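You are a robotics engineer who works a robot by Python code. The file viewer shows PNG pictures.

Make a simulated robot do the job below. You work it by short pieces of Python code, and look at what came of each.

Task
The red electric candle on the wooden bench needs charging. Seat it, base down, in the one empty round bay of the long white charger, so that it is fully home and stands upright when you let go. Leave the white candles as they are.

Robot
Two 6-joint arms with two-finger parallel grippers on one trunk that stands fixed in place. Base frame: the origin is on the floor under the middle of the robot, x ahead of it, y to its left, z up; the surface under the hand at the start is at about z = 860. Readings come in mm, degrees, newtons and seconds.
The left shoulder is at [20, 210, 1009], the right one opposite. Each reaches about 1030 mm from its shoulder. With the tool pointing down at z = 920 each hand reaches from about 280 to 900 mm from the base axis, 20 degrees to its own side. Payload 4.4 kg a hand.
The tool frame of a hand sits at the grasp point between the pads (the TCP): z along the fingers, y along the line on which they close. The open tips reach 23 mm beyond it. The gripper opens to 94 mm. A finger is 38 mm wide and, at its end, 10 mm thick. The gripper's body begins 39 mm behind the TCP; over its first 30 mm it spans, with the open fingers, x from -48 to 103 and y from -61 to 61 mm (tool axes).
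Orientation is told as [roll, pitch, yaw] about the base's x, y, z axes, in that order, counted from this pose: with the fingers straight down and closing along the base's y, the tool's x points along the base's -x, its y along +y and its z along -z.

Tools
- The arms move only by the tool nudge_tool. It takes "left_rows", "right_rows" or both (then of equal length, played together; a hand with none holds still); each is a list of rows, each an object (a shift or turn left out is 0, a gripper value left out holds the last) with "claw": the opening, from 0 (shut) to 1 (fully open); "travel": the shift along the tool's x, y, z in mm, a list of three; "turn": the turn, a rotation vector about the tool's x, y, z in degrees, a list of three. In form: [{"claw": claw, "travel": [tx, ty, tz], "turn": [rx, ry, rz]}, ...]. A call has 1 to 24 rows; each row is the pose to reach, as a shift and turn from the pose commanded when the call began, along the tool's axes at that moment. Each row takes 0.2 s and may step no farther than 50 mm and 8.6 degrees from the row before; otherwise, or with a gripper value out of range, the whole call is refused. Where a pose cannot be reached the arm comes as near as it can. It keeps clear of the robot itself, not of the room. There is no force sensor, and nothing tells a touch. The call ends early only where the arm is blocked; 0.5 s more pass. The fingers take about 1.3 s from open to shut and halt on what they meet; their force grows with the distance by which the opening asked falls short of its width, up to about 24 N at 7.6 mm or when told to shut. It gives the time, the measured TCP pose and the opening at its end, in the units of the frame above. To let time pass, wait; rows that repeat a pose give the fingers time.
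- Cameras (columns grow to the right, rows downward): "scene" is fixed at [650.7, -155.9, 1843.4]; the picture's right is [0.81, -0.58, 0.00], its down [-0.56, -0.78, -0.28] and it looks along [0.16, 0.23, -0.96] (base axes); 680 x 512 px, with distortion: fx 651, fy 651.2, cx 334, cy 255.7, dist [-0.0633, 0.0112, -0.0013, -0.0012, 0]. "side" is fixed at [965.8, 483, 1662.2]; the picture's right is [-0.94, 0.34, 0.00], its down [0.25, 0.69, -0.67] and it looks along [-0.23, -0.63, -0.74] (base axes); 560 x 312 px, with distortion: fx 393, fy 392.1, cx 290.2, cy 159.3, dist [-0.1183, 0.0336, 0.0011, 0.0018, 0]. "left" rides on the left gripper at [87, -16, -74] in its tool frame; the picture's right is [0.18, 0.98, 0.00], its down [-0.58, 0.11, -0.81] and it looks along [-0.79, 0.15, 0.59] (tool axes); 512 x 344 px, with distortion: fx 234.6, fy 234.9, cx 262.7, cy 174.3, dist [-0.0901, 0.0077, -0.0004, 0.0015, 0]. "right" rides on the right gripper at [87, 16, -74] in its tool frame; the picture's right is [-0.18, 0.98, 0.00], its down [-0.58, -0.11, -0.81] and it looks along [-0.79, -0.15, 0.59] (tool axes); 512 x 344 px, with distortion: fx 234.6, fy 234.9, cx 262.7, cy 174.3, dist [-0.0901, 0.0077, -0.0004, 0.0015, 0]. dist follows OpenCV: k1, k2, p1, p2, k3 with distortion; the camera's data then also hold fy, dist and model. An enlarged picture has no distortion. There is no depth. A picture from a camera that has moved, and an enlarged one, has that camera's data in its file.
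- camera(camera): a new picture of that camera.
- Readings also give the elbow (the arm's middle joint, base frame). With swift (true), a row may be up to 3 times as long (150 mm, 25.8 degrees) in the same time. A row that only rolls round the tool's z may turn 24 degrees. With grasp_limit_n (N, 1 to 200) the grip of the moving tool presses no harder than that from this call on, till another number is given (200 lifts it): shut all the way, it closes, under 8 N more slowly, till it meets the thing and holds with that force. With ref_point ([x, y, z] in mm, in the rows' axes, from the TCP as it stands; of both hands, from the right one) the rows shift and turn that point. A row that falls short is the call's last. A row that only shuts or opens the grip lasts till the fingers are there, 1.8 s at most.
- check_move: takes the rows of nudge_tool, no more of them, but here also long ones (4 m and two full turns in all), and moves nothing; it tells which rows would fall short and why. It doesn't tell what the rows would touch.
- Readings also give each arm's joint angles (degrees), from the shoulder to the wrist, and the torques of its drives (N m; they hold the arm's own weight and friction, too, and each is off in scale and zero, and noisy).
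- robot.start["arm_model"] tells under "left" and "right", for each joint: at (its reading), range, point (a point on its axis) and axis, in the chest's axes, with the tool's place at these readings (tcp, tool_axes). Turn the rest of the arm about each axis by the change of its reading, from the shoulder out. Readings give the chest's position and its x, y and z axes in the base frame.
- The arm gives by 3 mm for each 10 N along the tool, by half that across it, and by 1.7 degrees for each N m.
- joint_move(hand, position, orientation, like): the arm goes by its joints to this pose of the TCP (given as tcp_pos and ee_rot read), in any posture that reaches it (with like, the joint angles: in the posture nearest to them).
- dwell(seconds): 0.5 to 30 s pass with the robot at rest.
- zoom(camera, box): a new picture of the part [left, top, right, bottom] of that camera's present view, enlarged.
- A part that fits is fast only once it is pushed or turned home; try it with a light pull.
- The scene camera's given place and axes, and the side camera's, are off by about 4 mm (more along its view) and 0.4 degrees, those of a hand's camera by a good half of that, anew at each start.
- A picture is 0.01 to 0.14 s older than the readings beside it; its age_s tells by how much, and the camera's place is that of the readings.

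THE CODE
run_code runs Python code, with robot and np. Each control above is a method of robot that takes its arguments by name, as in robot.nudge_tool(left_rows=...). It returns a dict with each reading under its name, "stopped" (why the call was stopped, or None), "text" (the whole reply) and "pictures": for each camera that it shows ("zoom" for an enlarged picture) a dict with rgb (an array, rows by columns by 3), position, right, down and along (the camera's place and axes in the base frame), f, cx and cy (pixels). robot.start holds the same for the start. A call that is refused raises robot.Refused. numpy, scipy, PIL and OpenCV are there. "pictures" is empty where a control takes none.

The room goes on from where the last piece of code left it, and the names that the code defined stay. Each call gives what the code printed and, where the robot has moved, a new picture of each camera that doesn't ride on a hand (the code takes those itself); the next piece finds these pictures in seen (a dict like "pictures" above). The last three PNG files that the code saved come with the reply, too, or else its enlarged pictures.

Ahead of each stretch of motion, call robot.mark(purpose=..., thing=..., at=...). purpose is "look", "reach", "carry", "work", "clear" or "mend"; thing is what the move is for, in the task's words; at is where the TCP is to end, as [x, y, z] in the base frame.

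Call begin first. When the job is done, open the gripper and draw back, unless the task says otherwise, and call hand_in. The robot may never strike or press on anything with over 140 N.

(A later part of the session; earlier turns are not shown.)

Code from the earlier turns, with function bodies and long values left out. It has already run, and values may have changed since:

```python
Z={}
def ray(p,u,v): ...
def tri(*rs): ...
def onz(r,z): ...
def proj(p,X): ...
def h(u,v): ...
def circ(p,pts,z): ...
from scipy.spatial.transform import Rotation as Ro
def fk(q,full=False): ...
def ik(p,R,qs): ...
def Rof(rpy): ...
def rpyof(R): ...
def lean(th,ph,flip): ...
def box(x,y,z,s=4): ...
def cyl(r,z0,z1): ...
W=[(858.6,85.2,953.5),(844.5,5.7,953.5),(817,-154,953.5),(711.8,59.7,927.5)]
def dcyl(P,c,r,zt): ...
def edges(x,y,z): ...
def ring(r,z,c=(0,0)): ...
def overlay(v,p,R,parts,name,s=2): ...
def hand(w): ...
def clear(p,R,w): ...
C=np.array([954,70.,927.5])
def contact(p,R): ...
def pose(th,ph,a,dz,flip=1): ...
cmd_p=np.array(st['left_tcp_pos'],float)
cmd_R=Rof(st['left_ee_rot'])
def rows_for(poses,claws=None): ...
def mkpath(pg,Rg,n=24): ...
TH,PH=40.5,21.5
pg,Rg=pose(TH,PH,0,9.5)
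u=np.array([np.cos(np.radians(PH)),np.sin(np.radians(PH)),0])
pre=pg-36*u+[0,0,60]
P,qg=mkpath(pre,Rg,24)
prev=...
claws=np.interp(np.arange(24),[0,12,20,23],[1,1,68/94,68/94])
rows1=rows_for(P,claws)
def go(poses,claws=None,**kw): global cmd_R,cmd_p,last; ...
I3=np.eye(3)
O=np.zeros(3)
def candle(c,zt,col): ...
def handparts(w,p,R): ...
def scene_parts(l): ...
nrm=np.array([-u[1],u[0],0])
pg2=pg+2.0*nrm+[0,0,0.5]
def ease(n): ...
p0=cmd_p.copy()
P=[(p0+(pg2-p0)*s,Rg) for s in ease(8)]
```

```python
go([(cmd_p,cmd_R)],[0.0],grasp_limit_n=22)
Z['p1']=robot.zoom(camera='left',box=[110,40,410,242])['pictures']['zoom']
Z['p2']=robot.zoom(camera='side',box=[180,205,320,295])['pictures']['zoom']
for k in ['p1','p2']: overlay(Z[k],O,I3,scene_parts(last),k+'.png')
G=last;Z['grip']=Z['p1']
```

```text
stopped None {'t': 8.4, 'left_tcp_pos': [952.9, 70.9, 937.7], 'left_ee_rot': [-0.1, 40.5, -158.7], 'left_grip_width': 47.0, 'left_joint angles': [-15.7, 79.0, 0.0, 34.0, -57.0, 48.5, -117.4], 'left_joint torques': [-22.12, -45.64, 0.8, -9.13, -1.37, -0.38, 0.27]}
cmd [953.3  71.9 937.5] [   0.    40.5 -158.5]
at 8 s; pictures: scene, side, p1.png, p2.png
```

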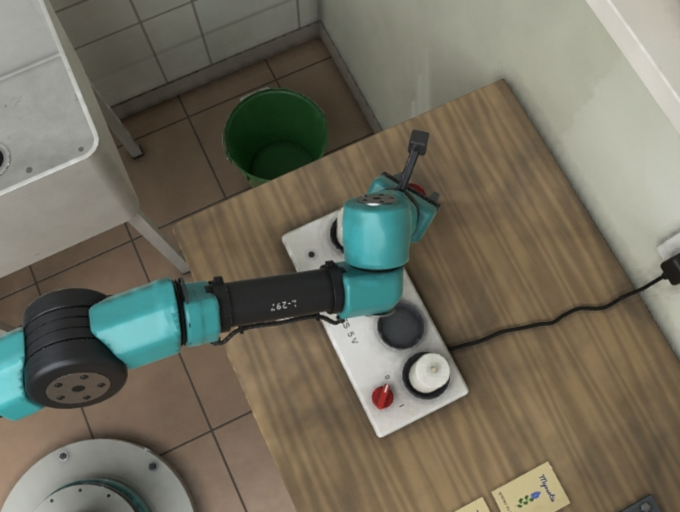

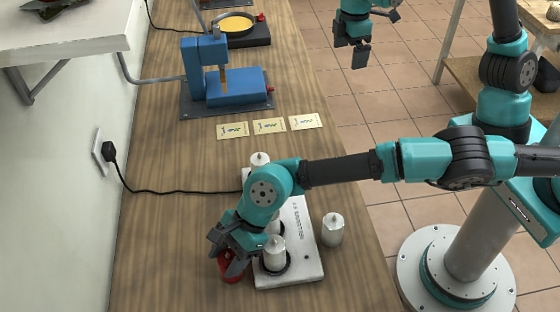

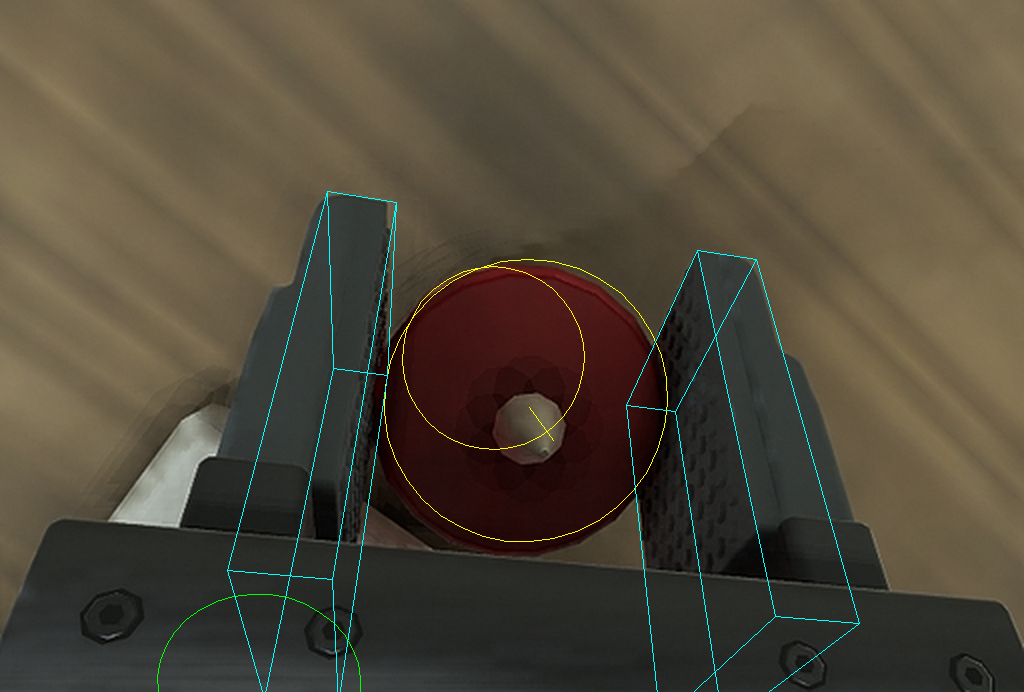

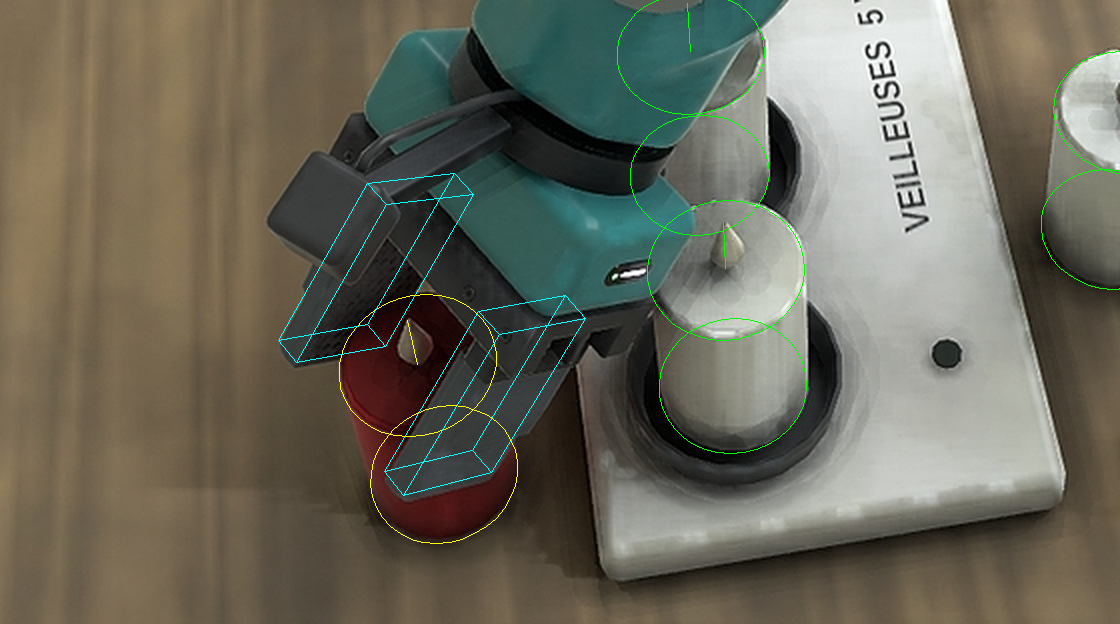

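```python
from scipy.special import comb
BAY=np.array([830.5,-73.5])
PHB=-7
hover=np.array([*BAY,992.])
ctrl=np.array([cmd_p,cmd_p+[-4,0,75],[935,45,1090],[870,-60,1095],[*BAY,1075],hover])
tt=np.linspace(0,1,400);n=len(ctrl)-1
cur=sum(comb(n,k)*np.outer(tt**k*(1-tt)**(n-k),ctrl[k]) for k in range(n+1))
L=np.r_[0,np.cumsum(np.linalg.norm(np.diff(cur,axis=0),axis=1))]
N=20;S=ease(N)
P=[]
for s in S:
    p=np.array([np.interp(s*L[-1],L,cur[:,k]) for k in range(3)])
    f=np.clip((s-.12)/.7,0,1);f=f*f*(3-2*f)
    P.append((p,lean(TH,PH+(PHB-PH)*f,1)))
cand=cyl(24.3,-84,-9)
for p,R in P:
    Q=cand+p
    print(p.round(0),rpyof(R).round(0),'hand',min(clear(p,R,48).values()),'candle',round(min(min(dcyl(Q,c,24.3,c[2]),dcyl(Q,c,5.5,c[2]+27)) for c in W)))
print(robot.check_move(left_rows=rows_for(P))['text'])
```

```text
[953.  72. 940.] [   0.   40. -158.] hand 7.0 candle 47
[953.  72. 947.] [   0.   40. -158.] hand 8.0 candle 47
[952.  71. 957.] [   0.   40. -158.] hand 12.0 candle 46
[950.  69. 971.] [   0.   40. -158.] hand 24.0 candle 45
[948.  66. 987.] [   0.   41. -159.] hand 35.0 candle 43
[ 944.   60. 1005.] [   0.   41. -160.] hand 45.0 candle 40
[ 938.   51. 1024.] [   0.   41. -162.] hand 58.0 candle 38
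[ 929.   38. 1041.] [   0.   40. -166.] hand 66.0 candle 36
[ 918.   23. 1055.] [   0.   40. -170.] hand 74.0 candle 32
[ 905.    5. 1065.] [   0.   40. -175.] hand 83.0 candle 31
[ 891.  -14. 1072.] [   0.   40. -179.] hand 76.0 candle 22
[ 876.  -32. 1072.] [  0.  40. 177.] hand 70.0 candle 21
[ 861.  -48. 1068.] [  0.  40. 175.] hand 63.0 candle 27
[ 848.  -61. 1057.] [  0.  40. 173.] hand 56.0 candle 26
[ 839.  -68. 1041.] [  0.  40. 173.] hand 49.0 candle 26
[ 834.  -72. 1025.] [  0.  40. 173.] hand 45.0 candle 30
[ 832.  -73. 1012.] [  0.  40. 173.] hand 36.0 candle 31
[ 831.  -73. 1001.] [  0.  40. 173.] hand 28.0 candle 32
[831. -73. 994.] [  0.  40. 173.] hand 25.0 candle 32
[830. -74. 992.] [  0.  40. 173.] hand 24.0 candle 32
every row is in reach
at 8 s; pictures: scene, side
```

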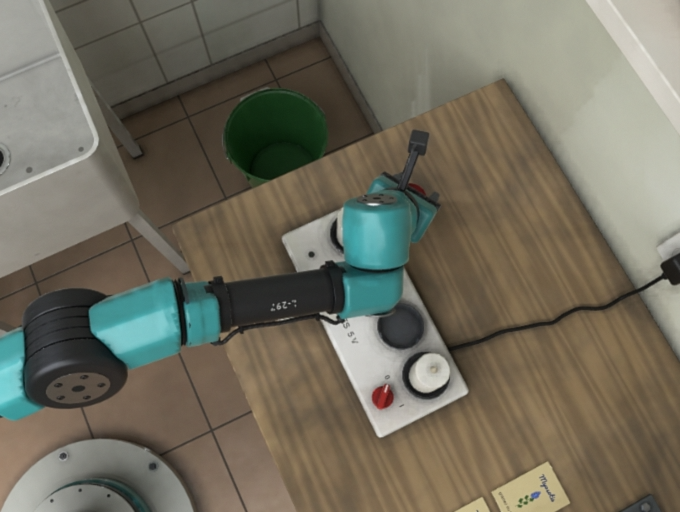

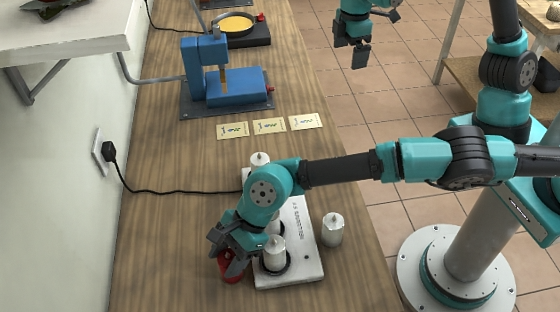

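```python
q=np.array(last['left_joint angles']);el=[]
for p,R in P:
    q,e=ik(p,R,q);el.append((round(q[3]),round(q[5]),round(q[6]),round(e,1)))
print(el)
assert min(x[0] for x in el)>=25 and max(x[3] for x in el)<.5
robot.mark(purpose='carry',thing='red electric candle',at=[float(BAY[0]),float(BAY[1]),963.0])
go(P)
Z['p1']=robot.zoom(camera='left',box=[110,40,410,242])['pictures']['zoom']
Z['p2']=robot.zoom(camera='side',box=[200,150,330,235])['pictures']['zoom']
Z['p3']=robot.zoom(camera='scene',box=[345,265,485,370])['pictures']['zoom']
def parts2(l):
    p=np.array(l['left_tcp_pos'])
    return [candle(p,p[2]-10,'yellow'),('magenta',ring(34.7,887,(830.8,-74.2)))]+[candle(c,c[2],'lime') for c in W]
for k in ['p1','p2','p3']: overlay(Z[k],O,I3,parts2(last),k+'.png')
```

```text
[(34, 49, -117, np.float64(0.0)), (34, 49, -118, np.float64(0.0)), (33, 50, -119, np.float64(0.0)), (32, 51, -120, np.float64(0.0)), (32, 52, -121, np.float64(0.0)), (34, 52, -122, np.float64(0.0)), (37, 51, -123, np.float64(0.0)), (41, 49, -124, np.float64(0.0)), (46, 47, -126, np.float64(0.0)), (50, 44, -129, np.float64(0.0)), (55, 41, -130, np.float64(0.0)), (59, 38, -131, np.float64(0.0)), (64, 36, -130, np.float64(0.0)), (68, 33, -126, np.float64(0.0)), (72, 31, -121, np.float64(0.0)), (74, 30, -117, np.float64(0.0)), (76, 29, -113, np.float64(0.0)), (77, 28, -111, np.float64(0.0)), (77, 28, -109, np.float64(0.0)), (78, 27, -109, np.float64(0.0))]
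stopped None {'t': 12.9, 'left_tcp_pos': [829.4, -74.0, 991.1], 'left_ee_rot': [0.3, 40.6, 173.4], 'left_grip_width': 47.0, 'left_joint angles': [-24.6, 58.6, 0.0, 77.3, -71.3, 27.5, -108.6], 'left_joint torques': [-20.2, -40.26, 0.31, -8.29, -0.96, -0.28, 0.26]}
cmd [830.5 -73.5 992. ] [  0.   40.5 173. ]
at 13 s; pictures: scene, side, p1.png, p2.png, p3.png
```

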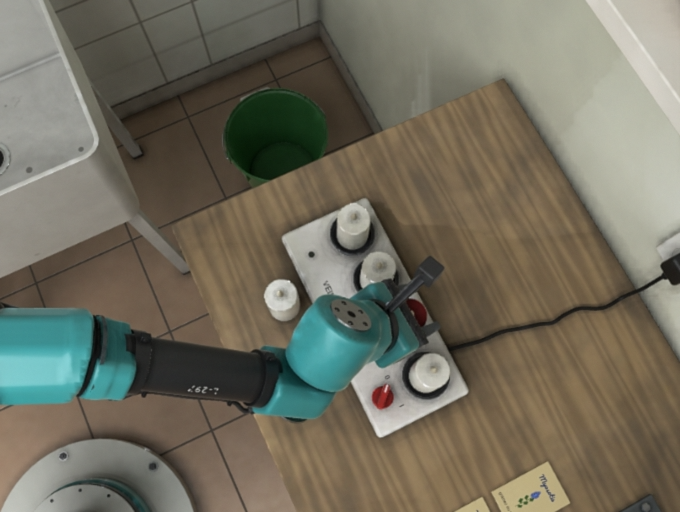

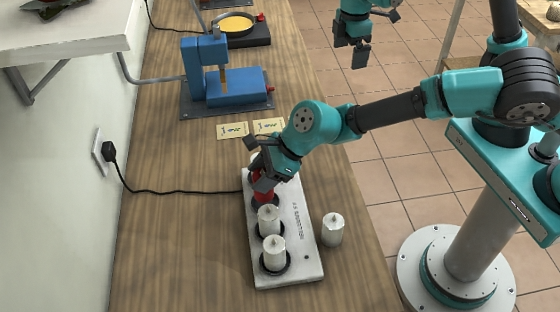

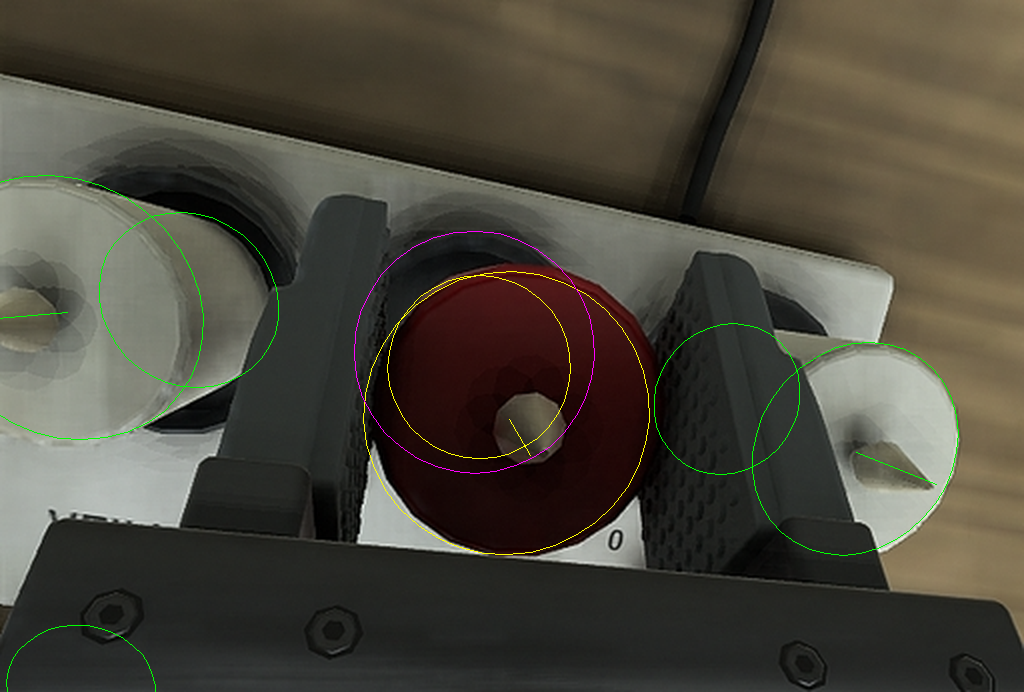

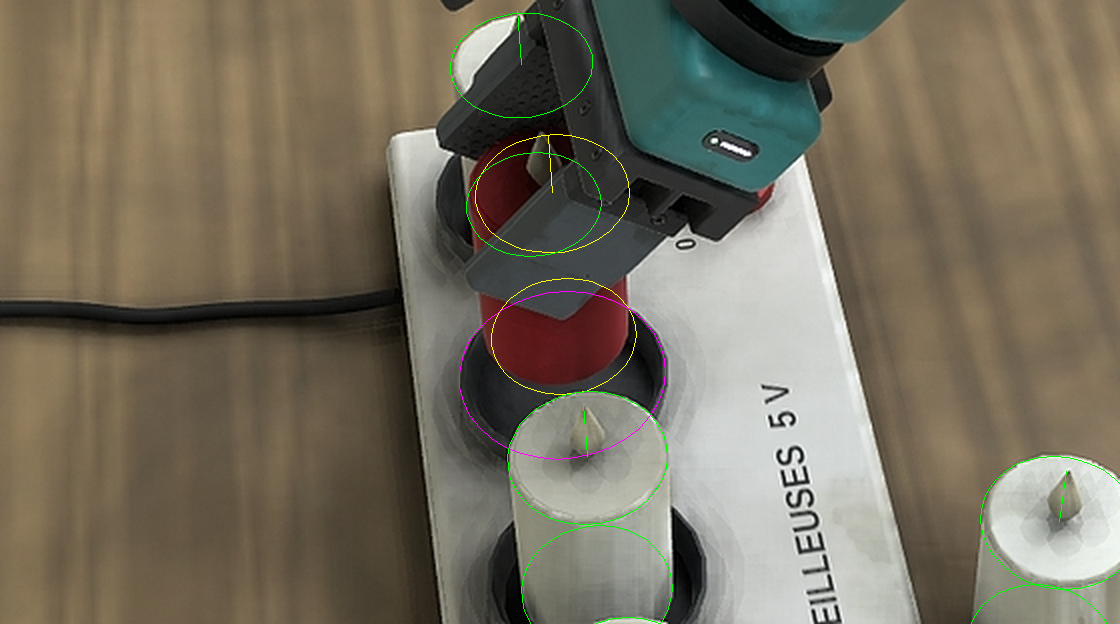

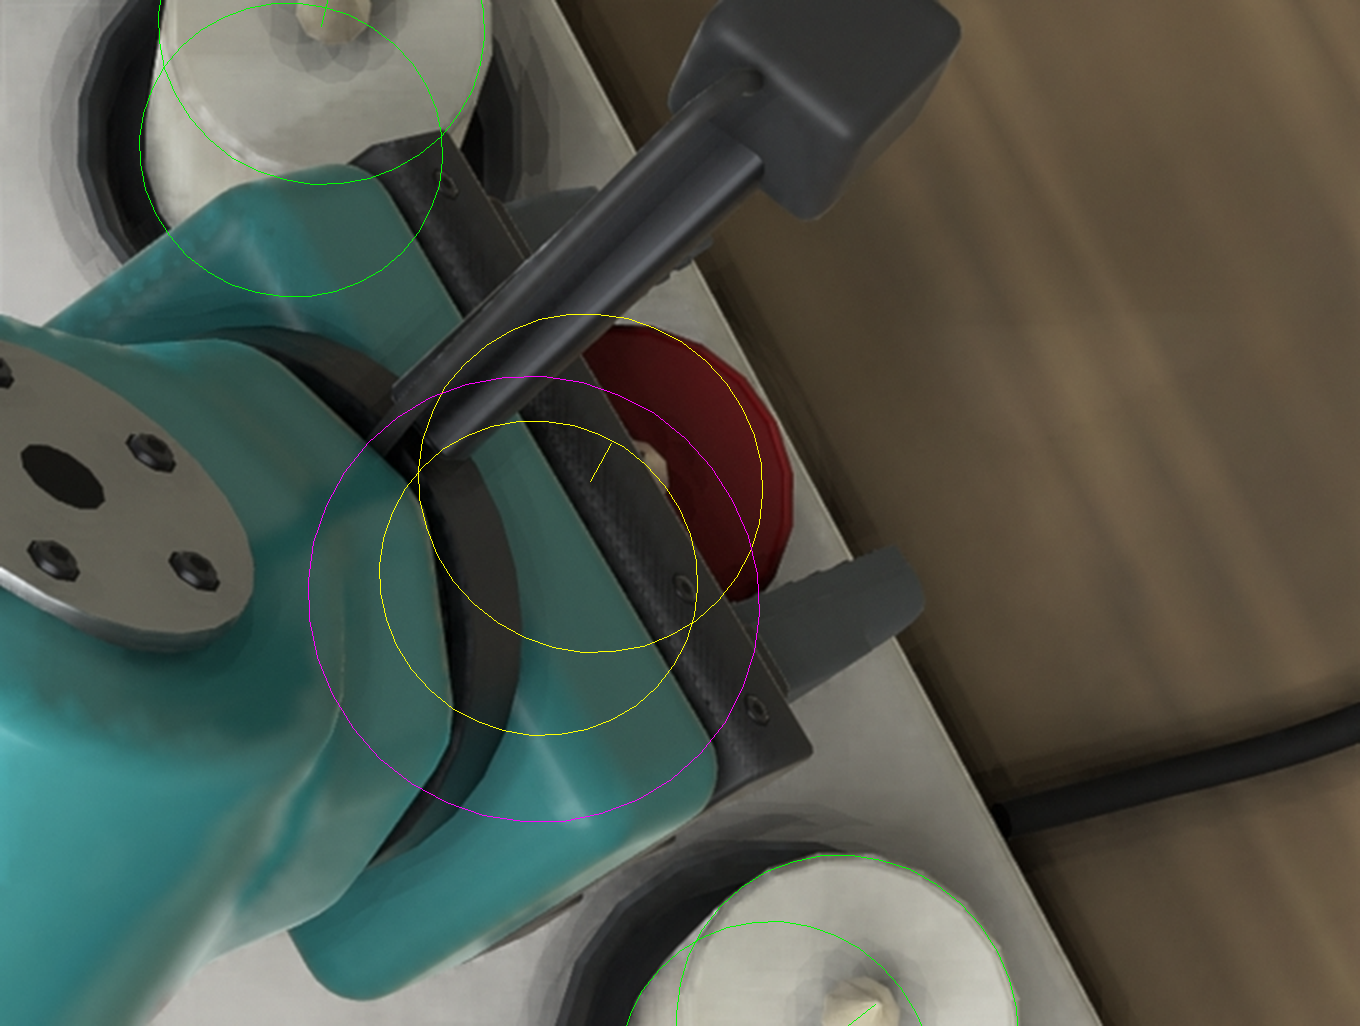

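```python
p0=cmd_p.copy();Rb=cmd_R.copy()
tgt=np.array([p0[0]-0.5,p0[1]+3.6,962.3])
P=[]
for s in ease(8):
    p=p0+(tgt-p0)*s; p[:2]=p0[:2]+(tgt-p0)[:2]*min(1,s*2.2)
    P.append((p,Rb))
go(P)
Z['p1']=robot.zoom(camera='left',box=[110,40,410,242])['pictures']['zoom']
Z['p2']=robot.zoom(camera='side',box=[210,165,320,235])['pictures']['zoom']
Z['p3']=robot.zoom(camera='scene',box=[345,265,485,370])['pictures']['zoom']
parts3=[candle((830.8,-74.2),953.4,'yellow'),('magenta',ring(34.7,887,(830.8,-74.2)))]+[candle(c,c[2],'lime') for c in W]
for k in ['p1','p2','p3']: overlay(Z[k],O,I3,parts3,k+'.png')
```

```text
stopped None {'t': 15.0, 'left_tcp_pos': [828.9, -71.2, 962.8], 'left_ee_rot': [0.3, 40.7, 173.4], 'left_grip_width': 47.0, 'left_joint angles': [-23.0, 59.6, 0.0, 79.7, -78.6, 25.5, -101.8], 'left_joint torques': [-17.43, -37.42, 0.72, -6.66, -0.29, -0.19, 0.22]}
cmd [830.  -69.9 962.3] [  0.   40.5 173. ]
at 15 s; pictures: scene, side, p1.png, p2.png, p3.png
```

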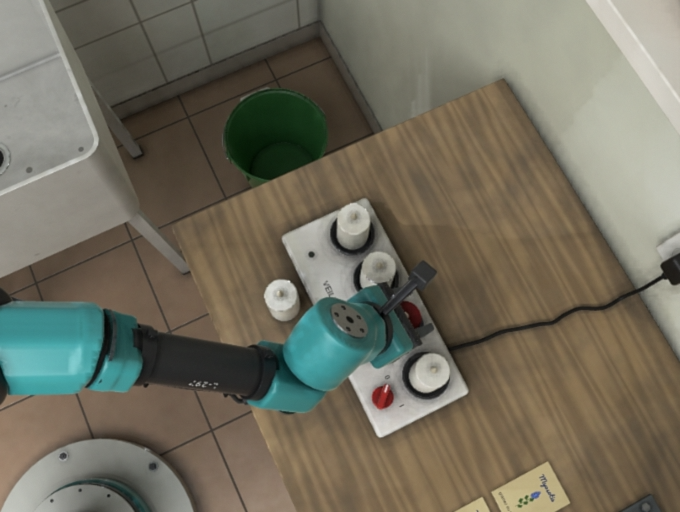

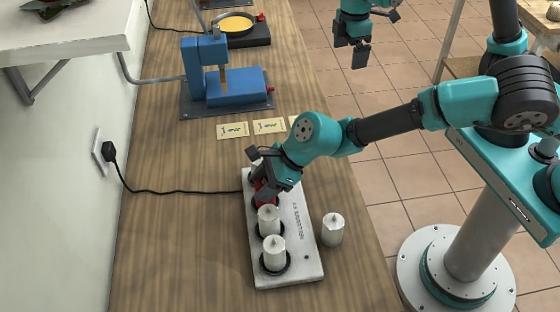

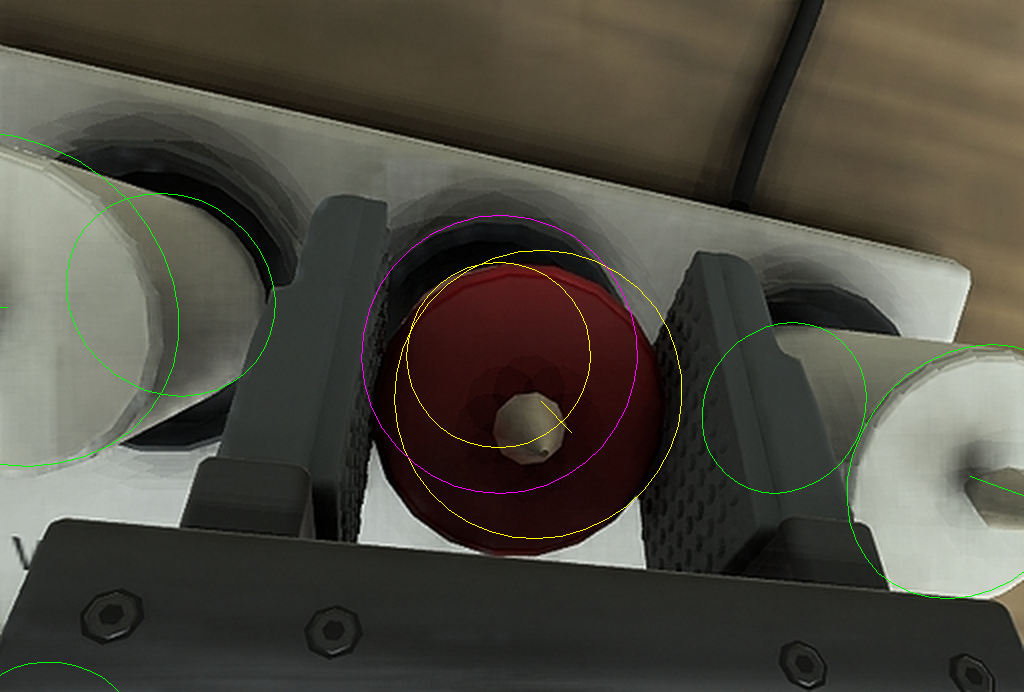

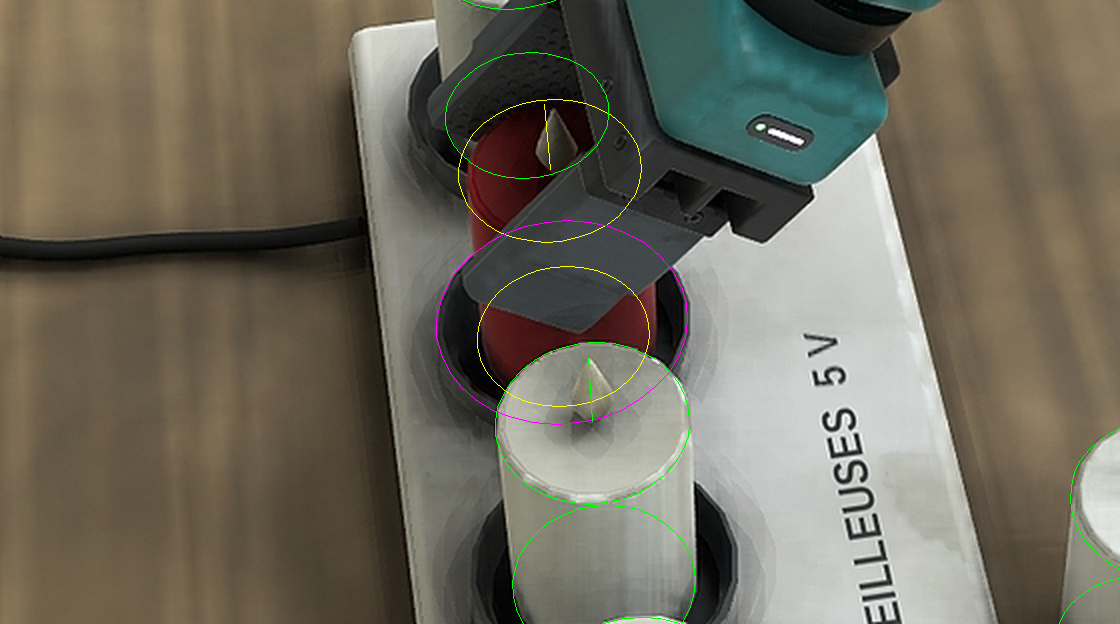

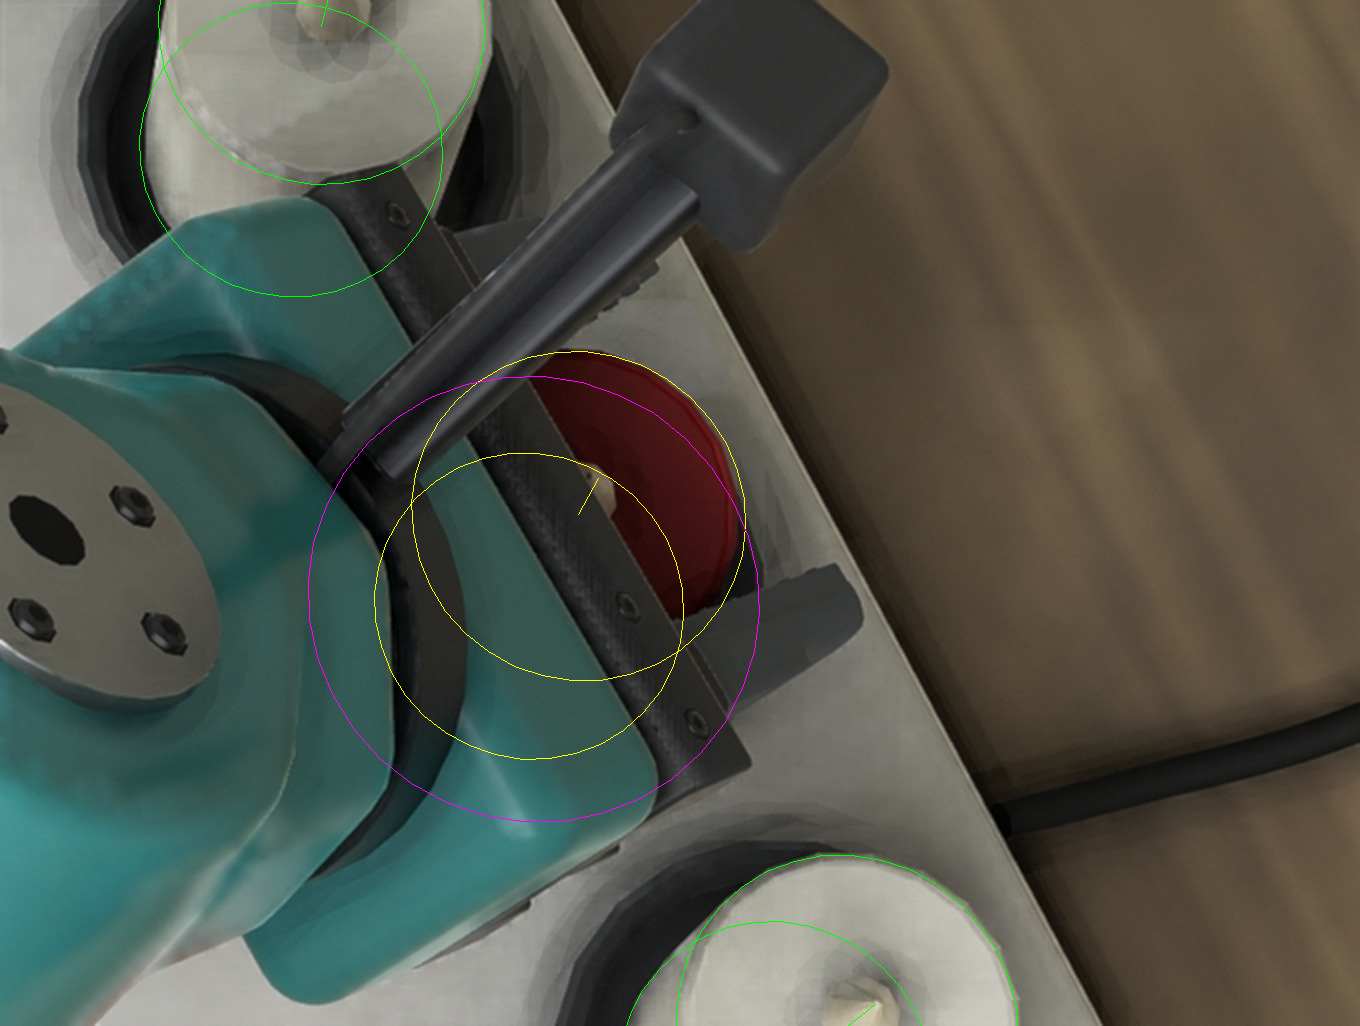

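```python
ub=np.array([np.cos(np.radians(PHB)),np.sin(np.radians(PHB)),0])
p0=cmd_p.copy()
end=p0-95*ub+[0,0,140]
robot.mark(purpose='clear',thing='red electric candle',at=[float(x) for x in end])
mid=p0-20*ub+[0,0,75]
P=[(p0,Rb)];cl=[63/94]
for s in ease(11):
    p=(1-s)**2*p0+2*s*(1-s)*mid+s*s*end
    P.append((p,Rb));cl.append(63/94+(1-63/94)*np.clip((s-.5)/.45,0,1))
print([min(clear(p,R,int(round(c*94))).values()) for (p,R),c in zip(P,cl)])
ck=robot.check_move(left_rows=rows_for(P,cl))['text'];print(ck)
assert 'every row' in ck
go(P,cl)
Z['e1']=robot.zoom(camera='side',box=[218,175,311,227])['pictures']['zoom']
Z['e2']=robot.zoom(camera='scene',box=[250,170,490,440])['pictures']['zoom']
Z['e3']=robot.camera(camera='left')['pictures']['left']
for k in ['e1','e2']: overlay(Z[k],O,I3,parts3,k+'.png')
overlay(Z['e3'],O,I3,[],'e3.png')
```

```text
[10.0, 11.0, 11.0, 15.0, 29.0, 46.0, 63.0, 80.0, 99.0, 115.0, 127.0, 131.0]
every row is in reach
stopped None {'t': 18.1, 'left_tcp_pos': [734.9, -58.3, 1101.0], 'left_ee_rot': [0.0, 40.3, 173.0], 'left_grip_width': 93.8, 'left_joint angles': [-29.9, 42.2, 0.0, 93.8, -69.5, 31.2, -106.5], 'left_joint torques': [-15.67, -31.5, 0.94, -8.88, -0.7, -0.18, 0.16]}
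cmd [ 735.7  -58.3 1102.3] [  0.   40.5 173. ]
at 18 s; pictures: scene, side, e1.png, e2.png, e3.png
```

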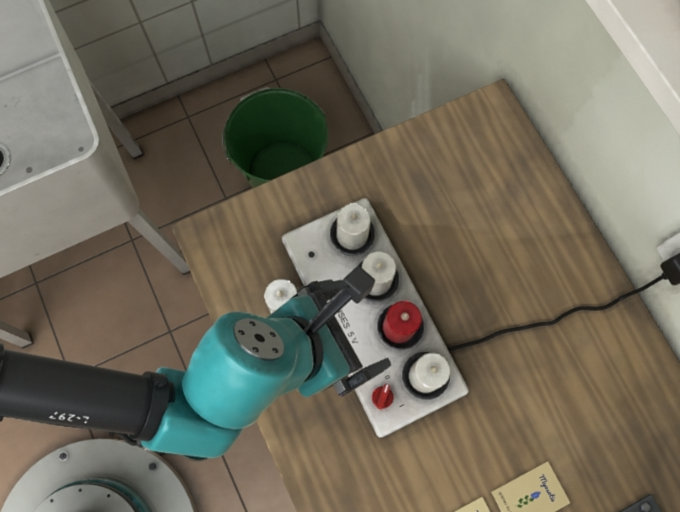

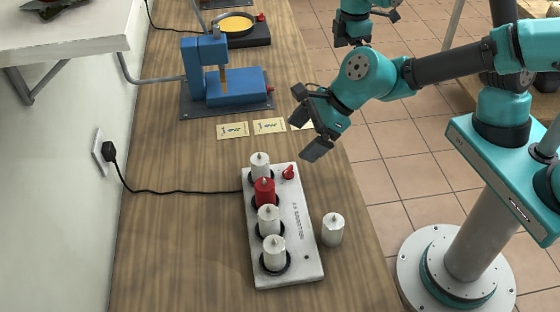

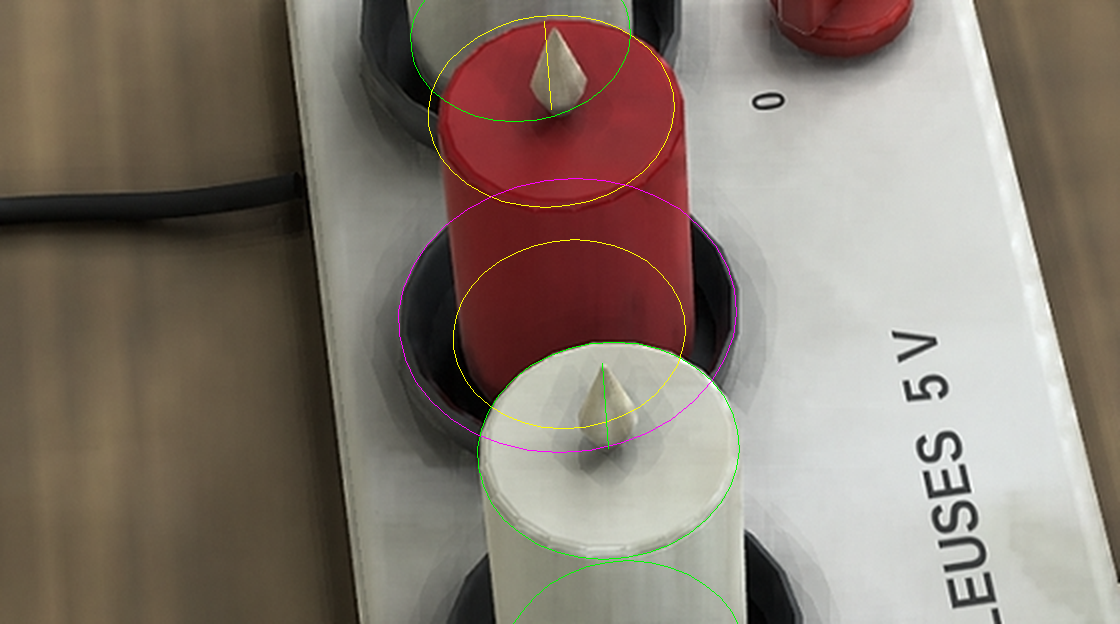

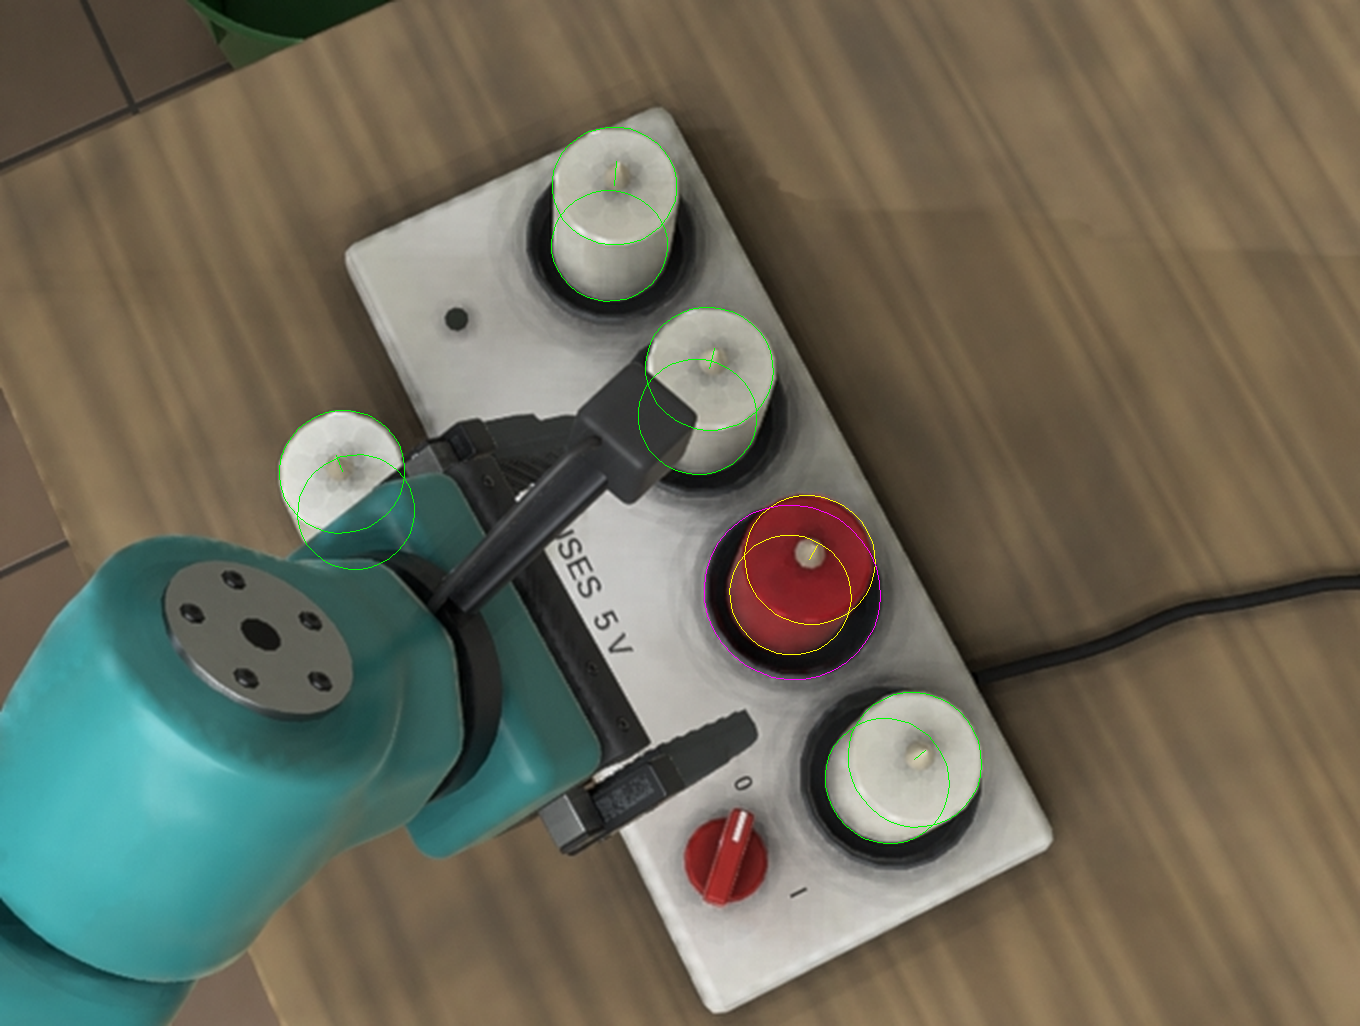

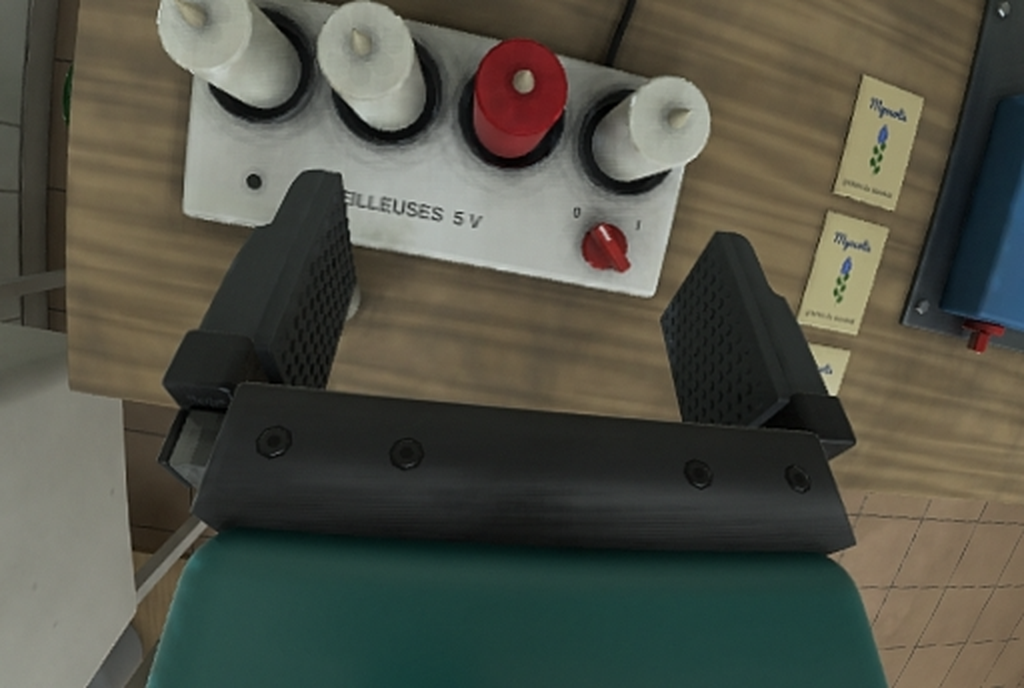

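```python
print('red tip',tri(ray(Z['e2'],*h(815,542)),ray(Z['e1'],*h(554,27))))
print('red top',tri(ray(Z['e2'],*h(807,559)),ray(Z['e1'],*h(562,115))))
print('white tip',tri(ray(Z['e2'],*h(716,347)),ray(Z['e1'],*h(603,364))))
print('white top',tri(ray(Z['e2'],*h(710,369)),ray(Z['e1'],*h(609,450))))
```

```text
red tip (array([830.1, -72.5, 980.4]), [0.7, 0.7])
red top (array([829.7, -73.1, 952.7]), [0.6, 0.6])
white tip (array([845. ,   6. , 980.7]), [0.5, 0.5])
white top (array([844.6,   5.5, 952.9]), [0.2, 0.2])
at 18 s; pictures: none, as the robot has not moved
```

Request:
hand_in()

```text
Handed in.
```

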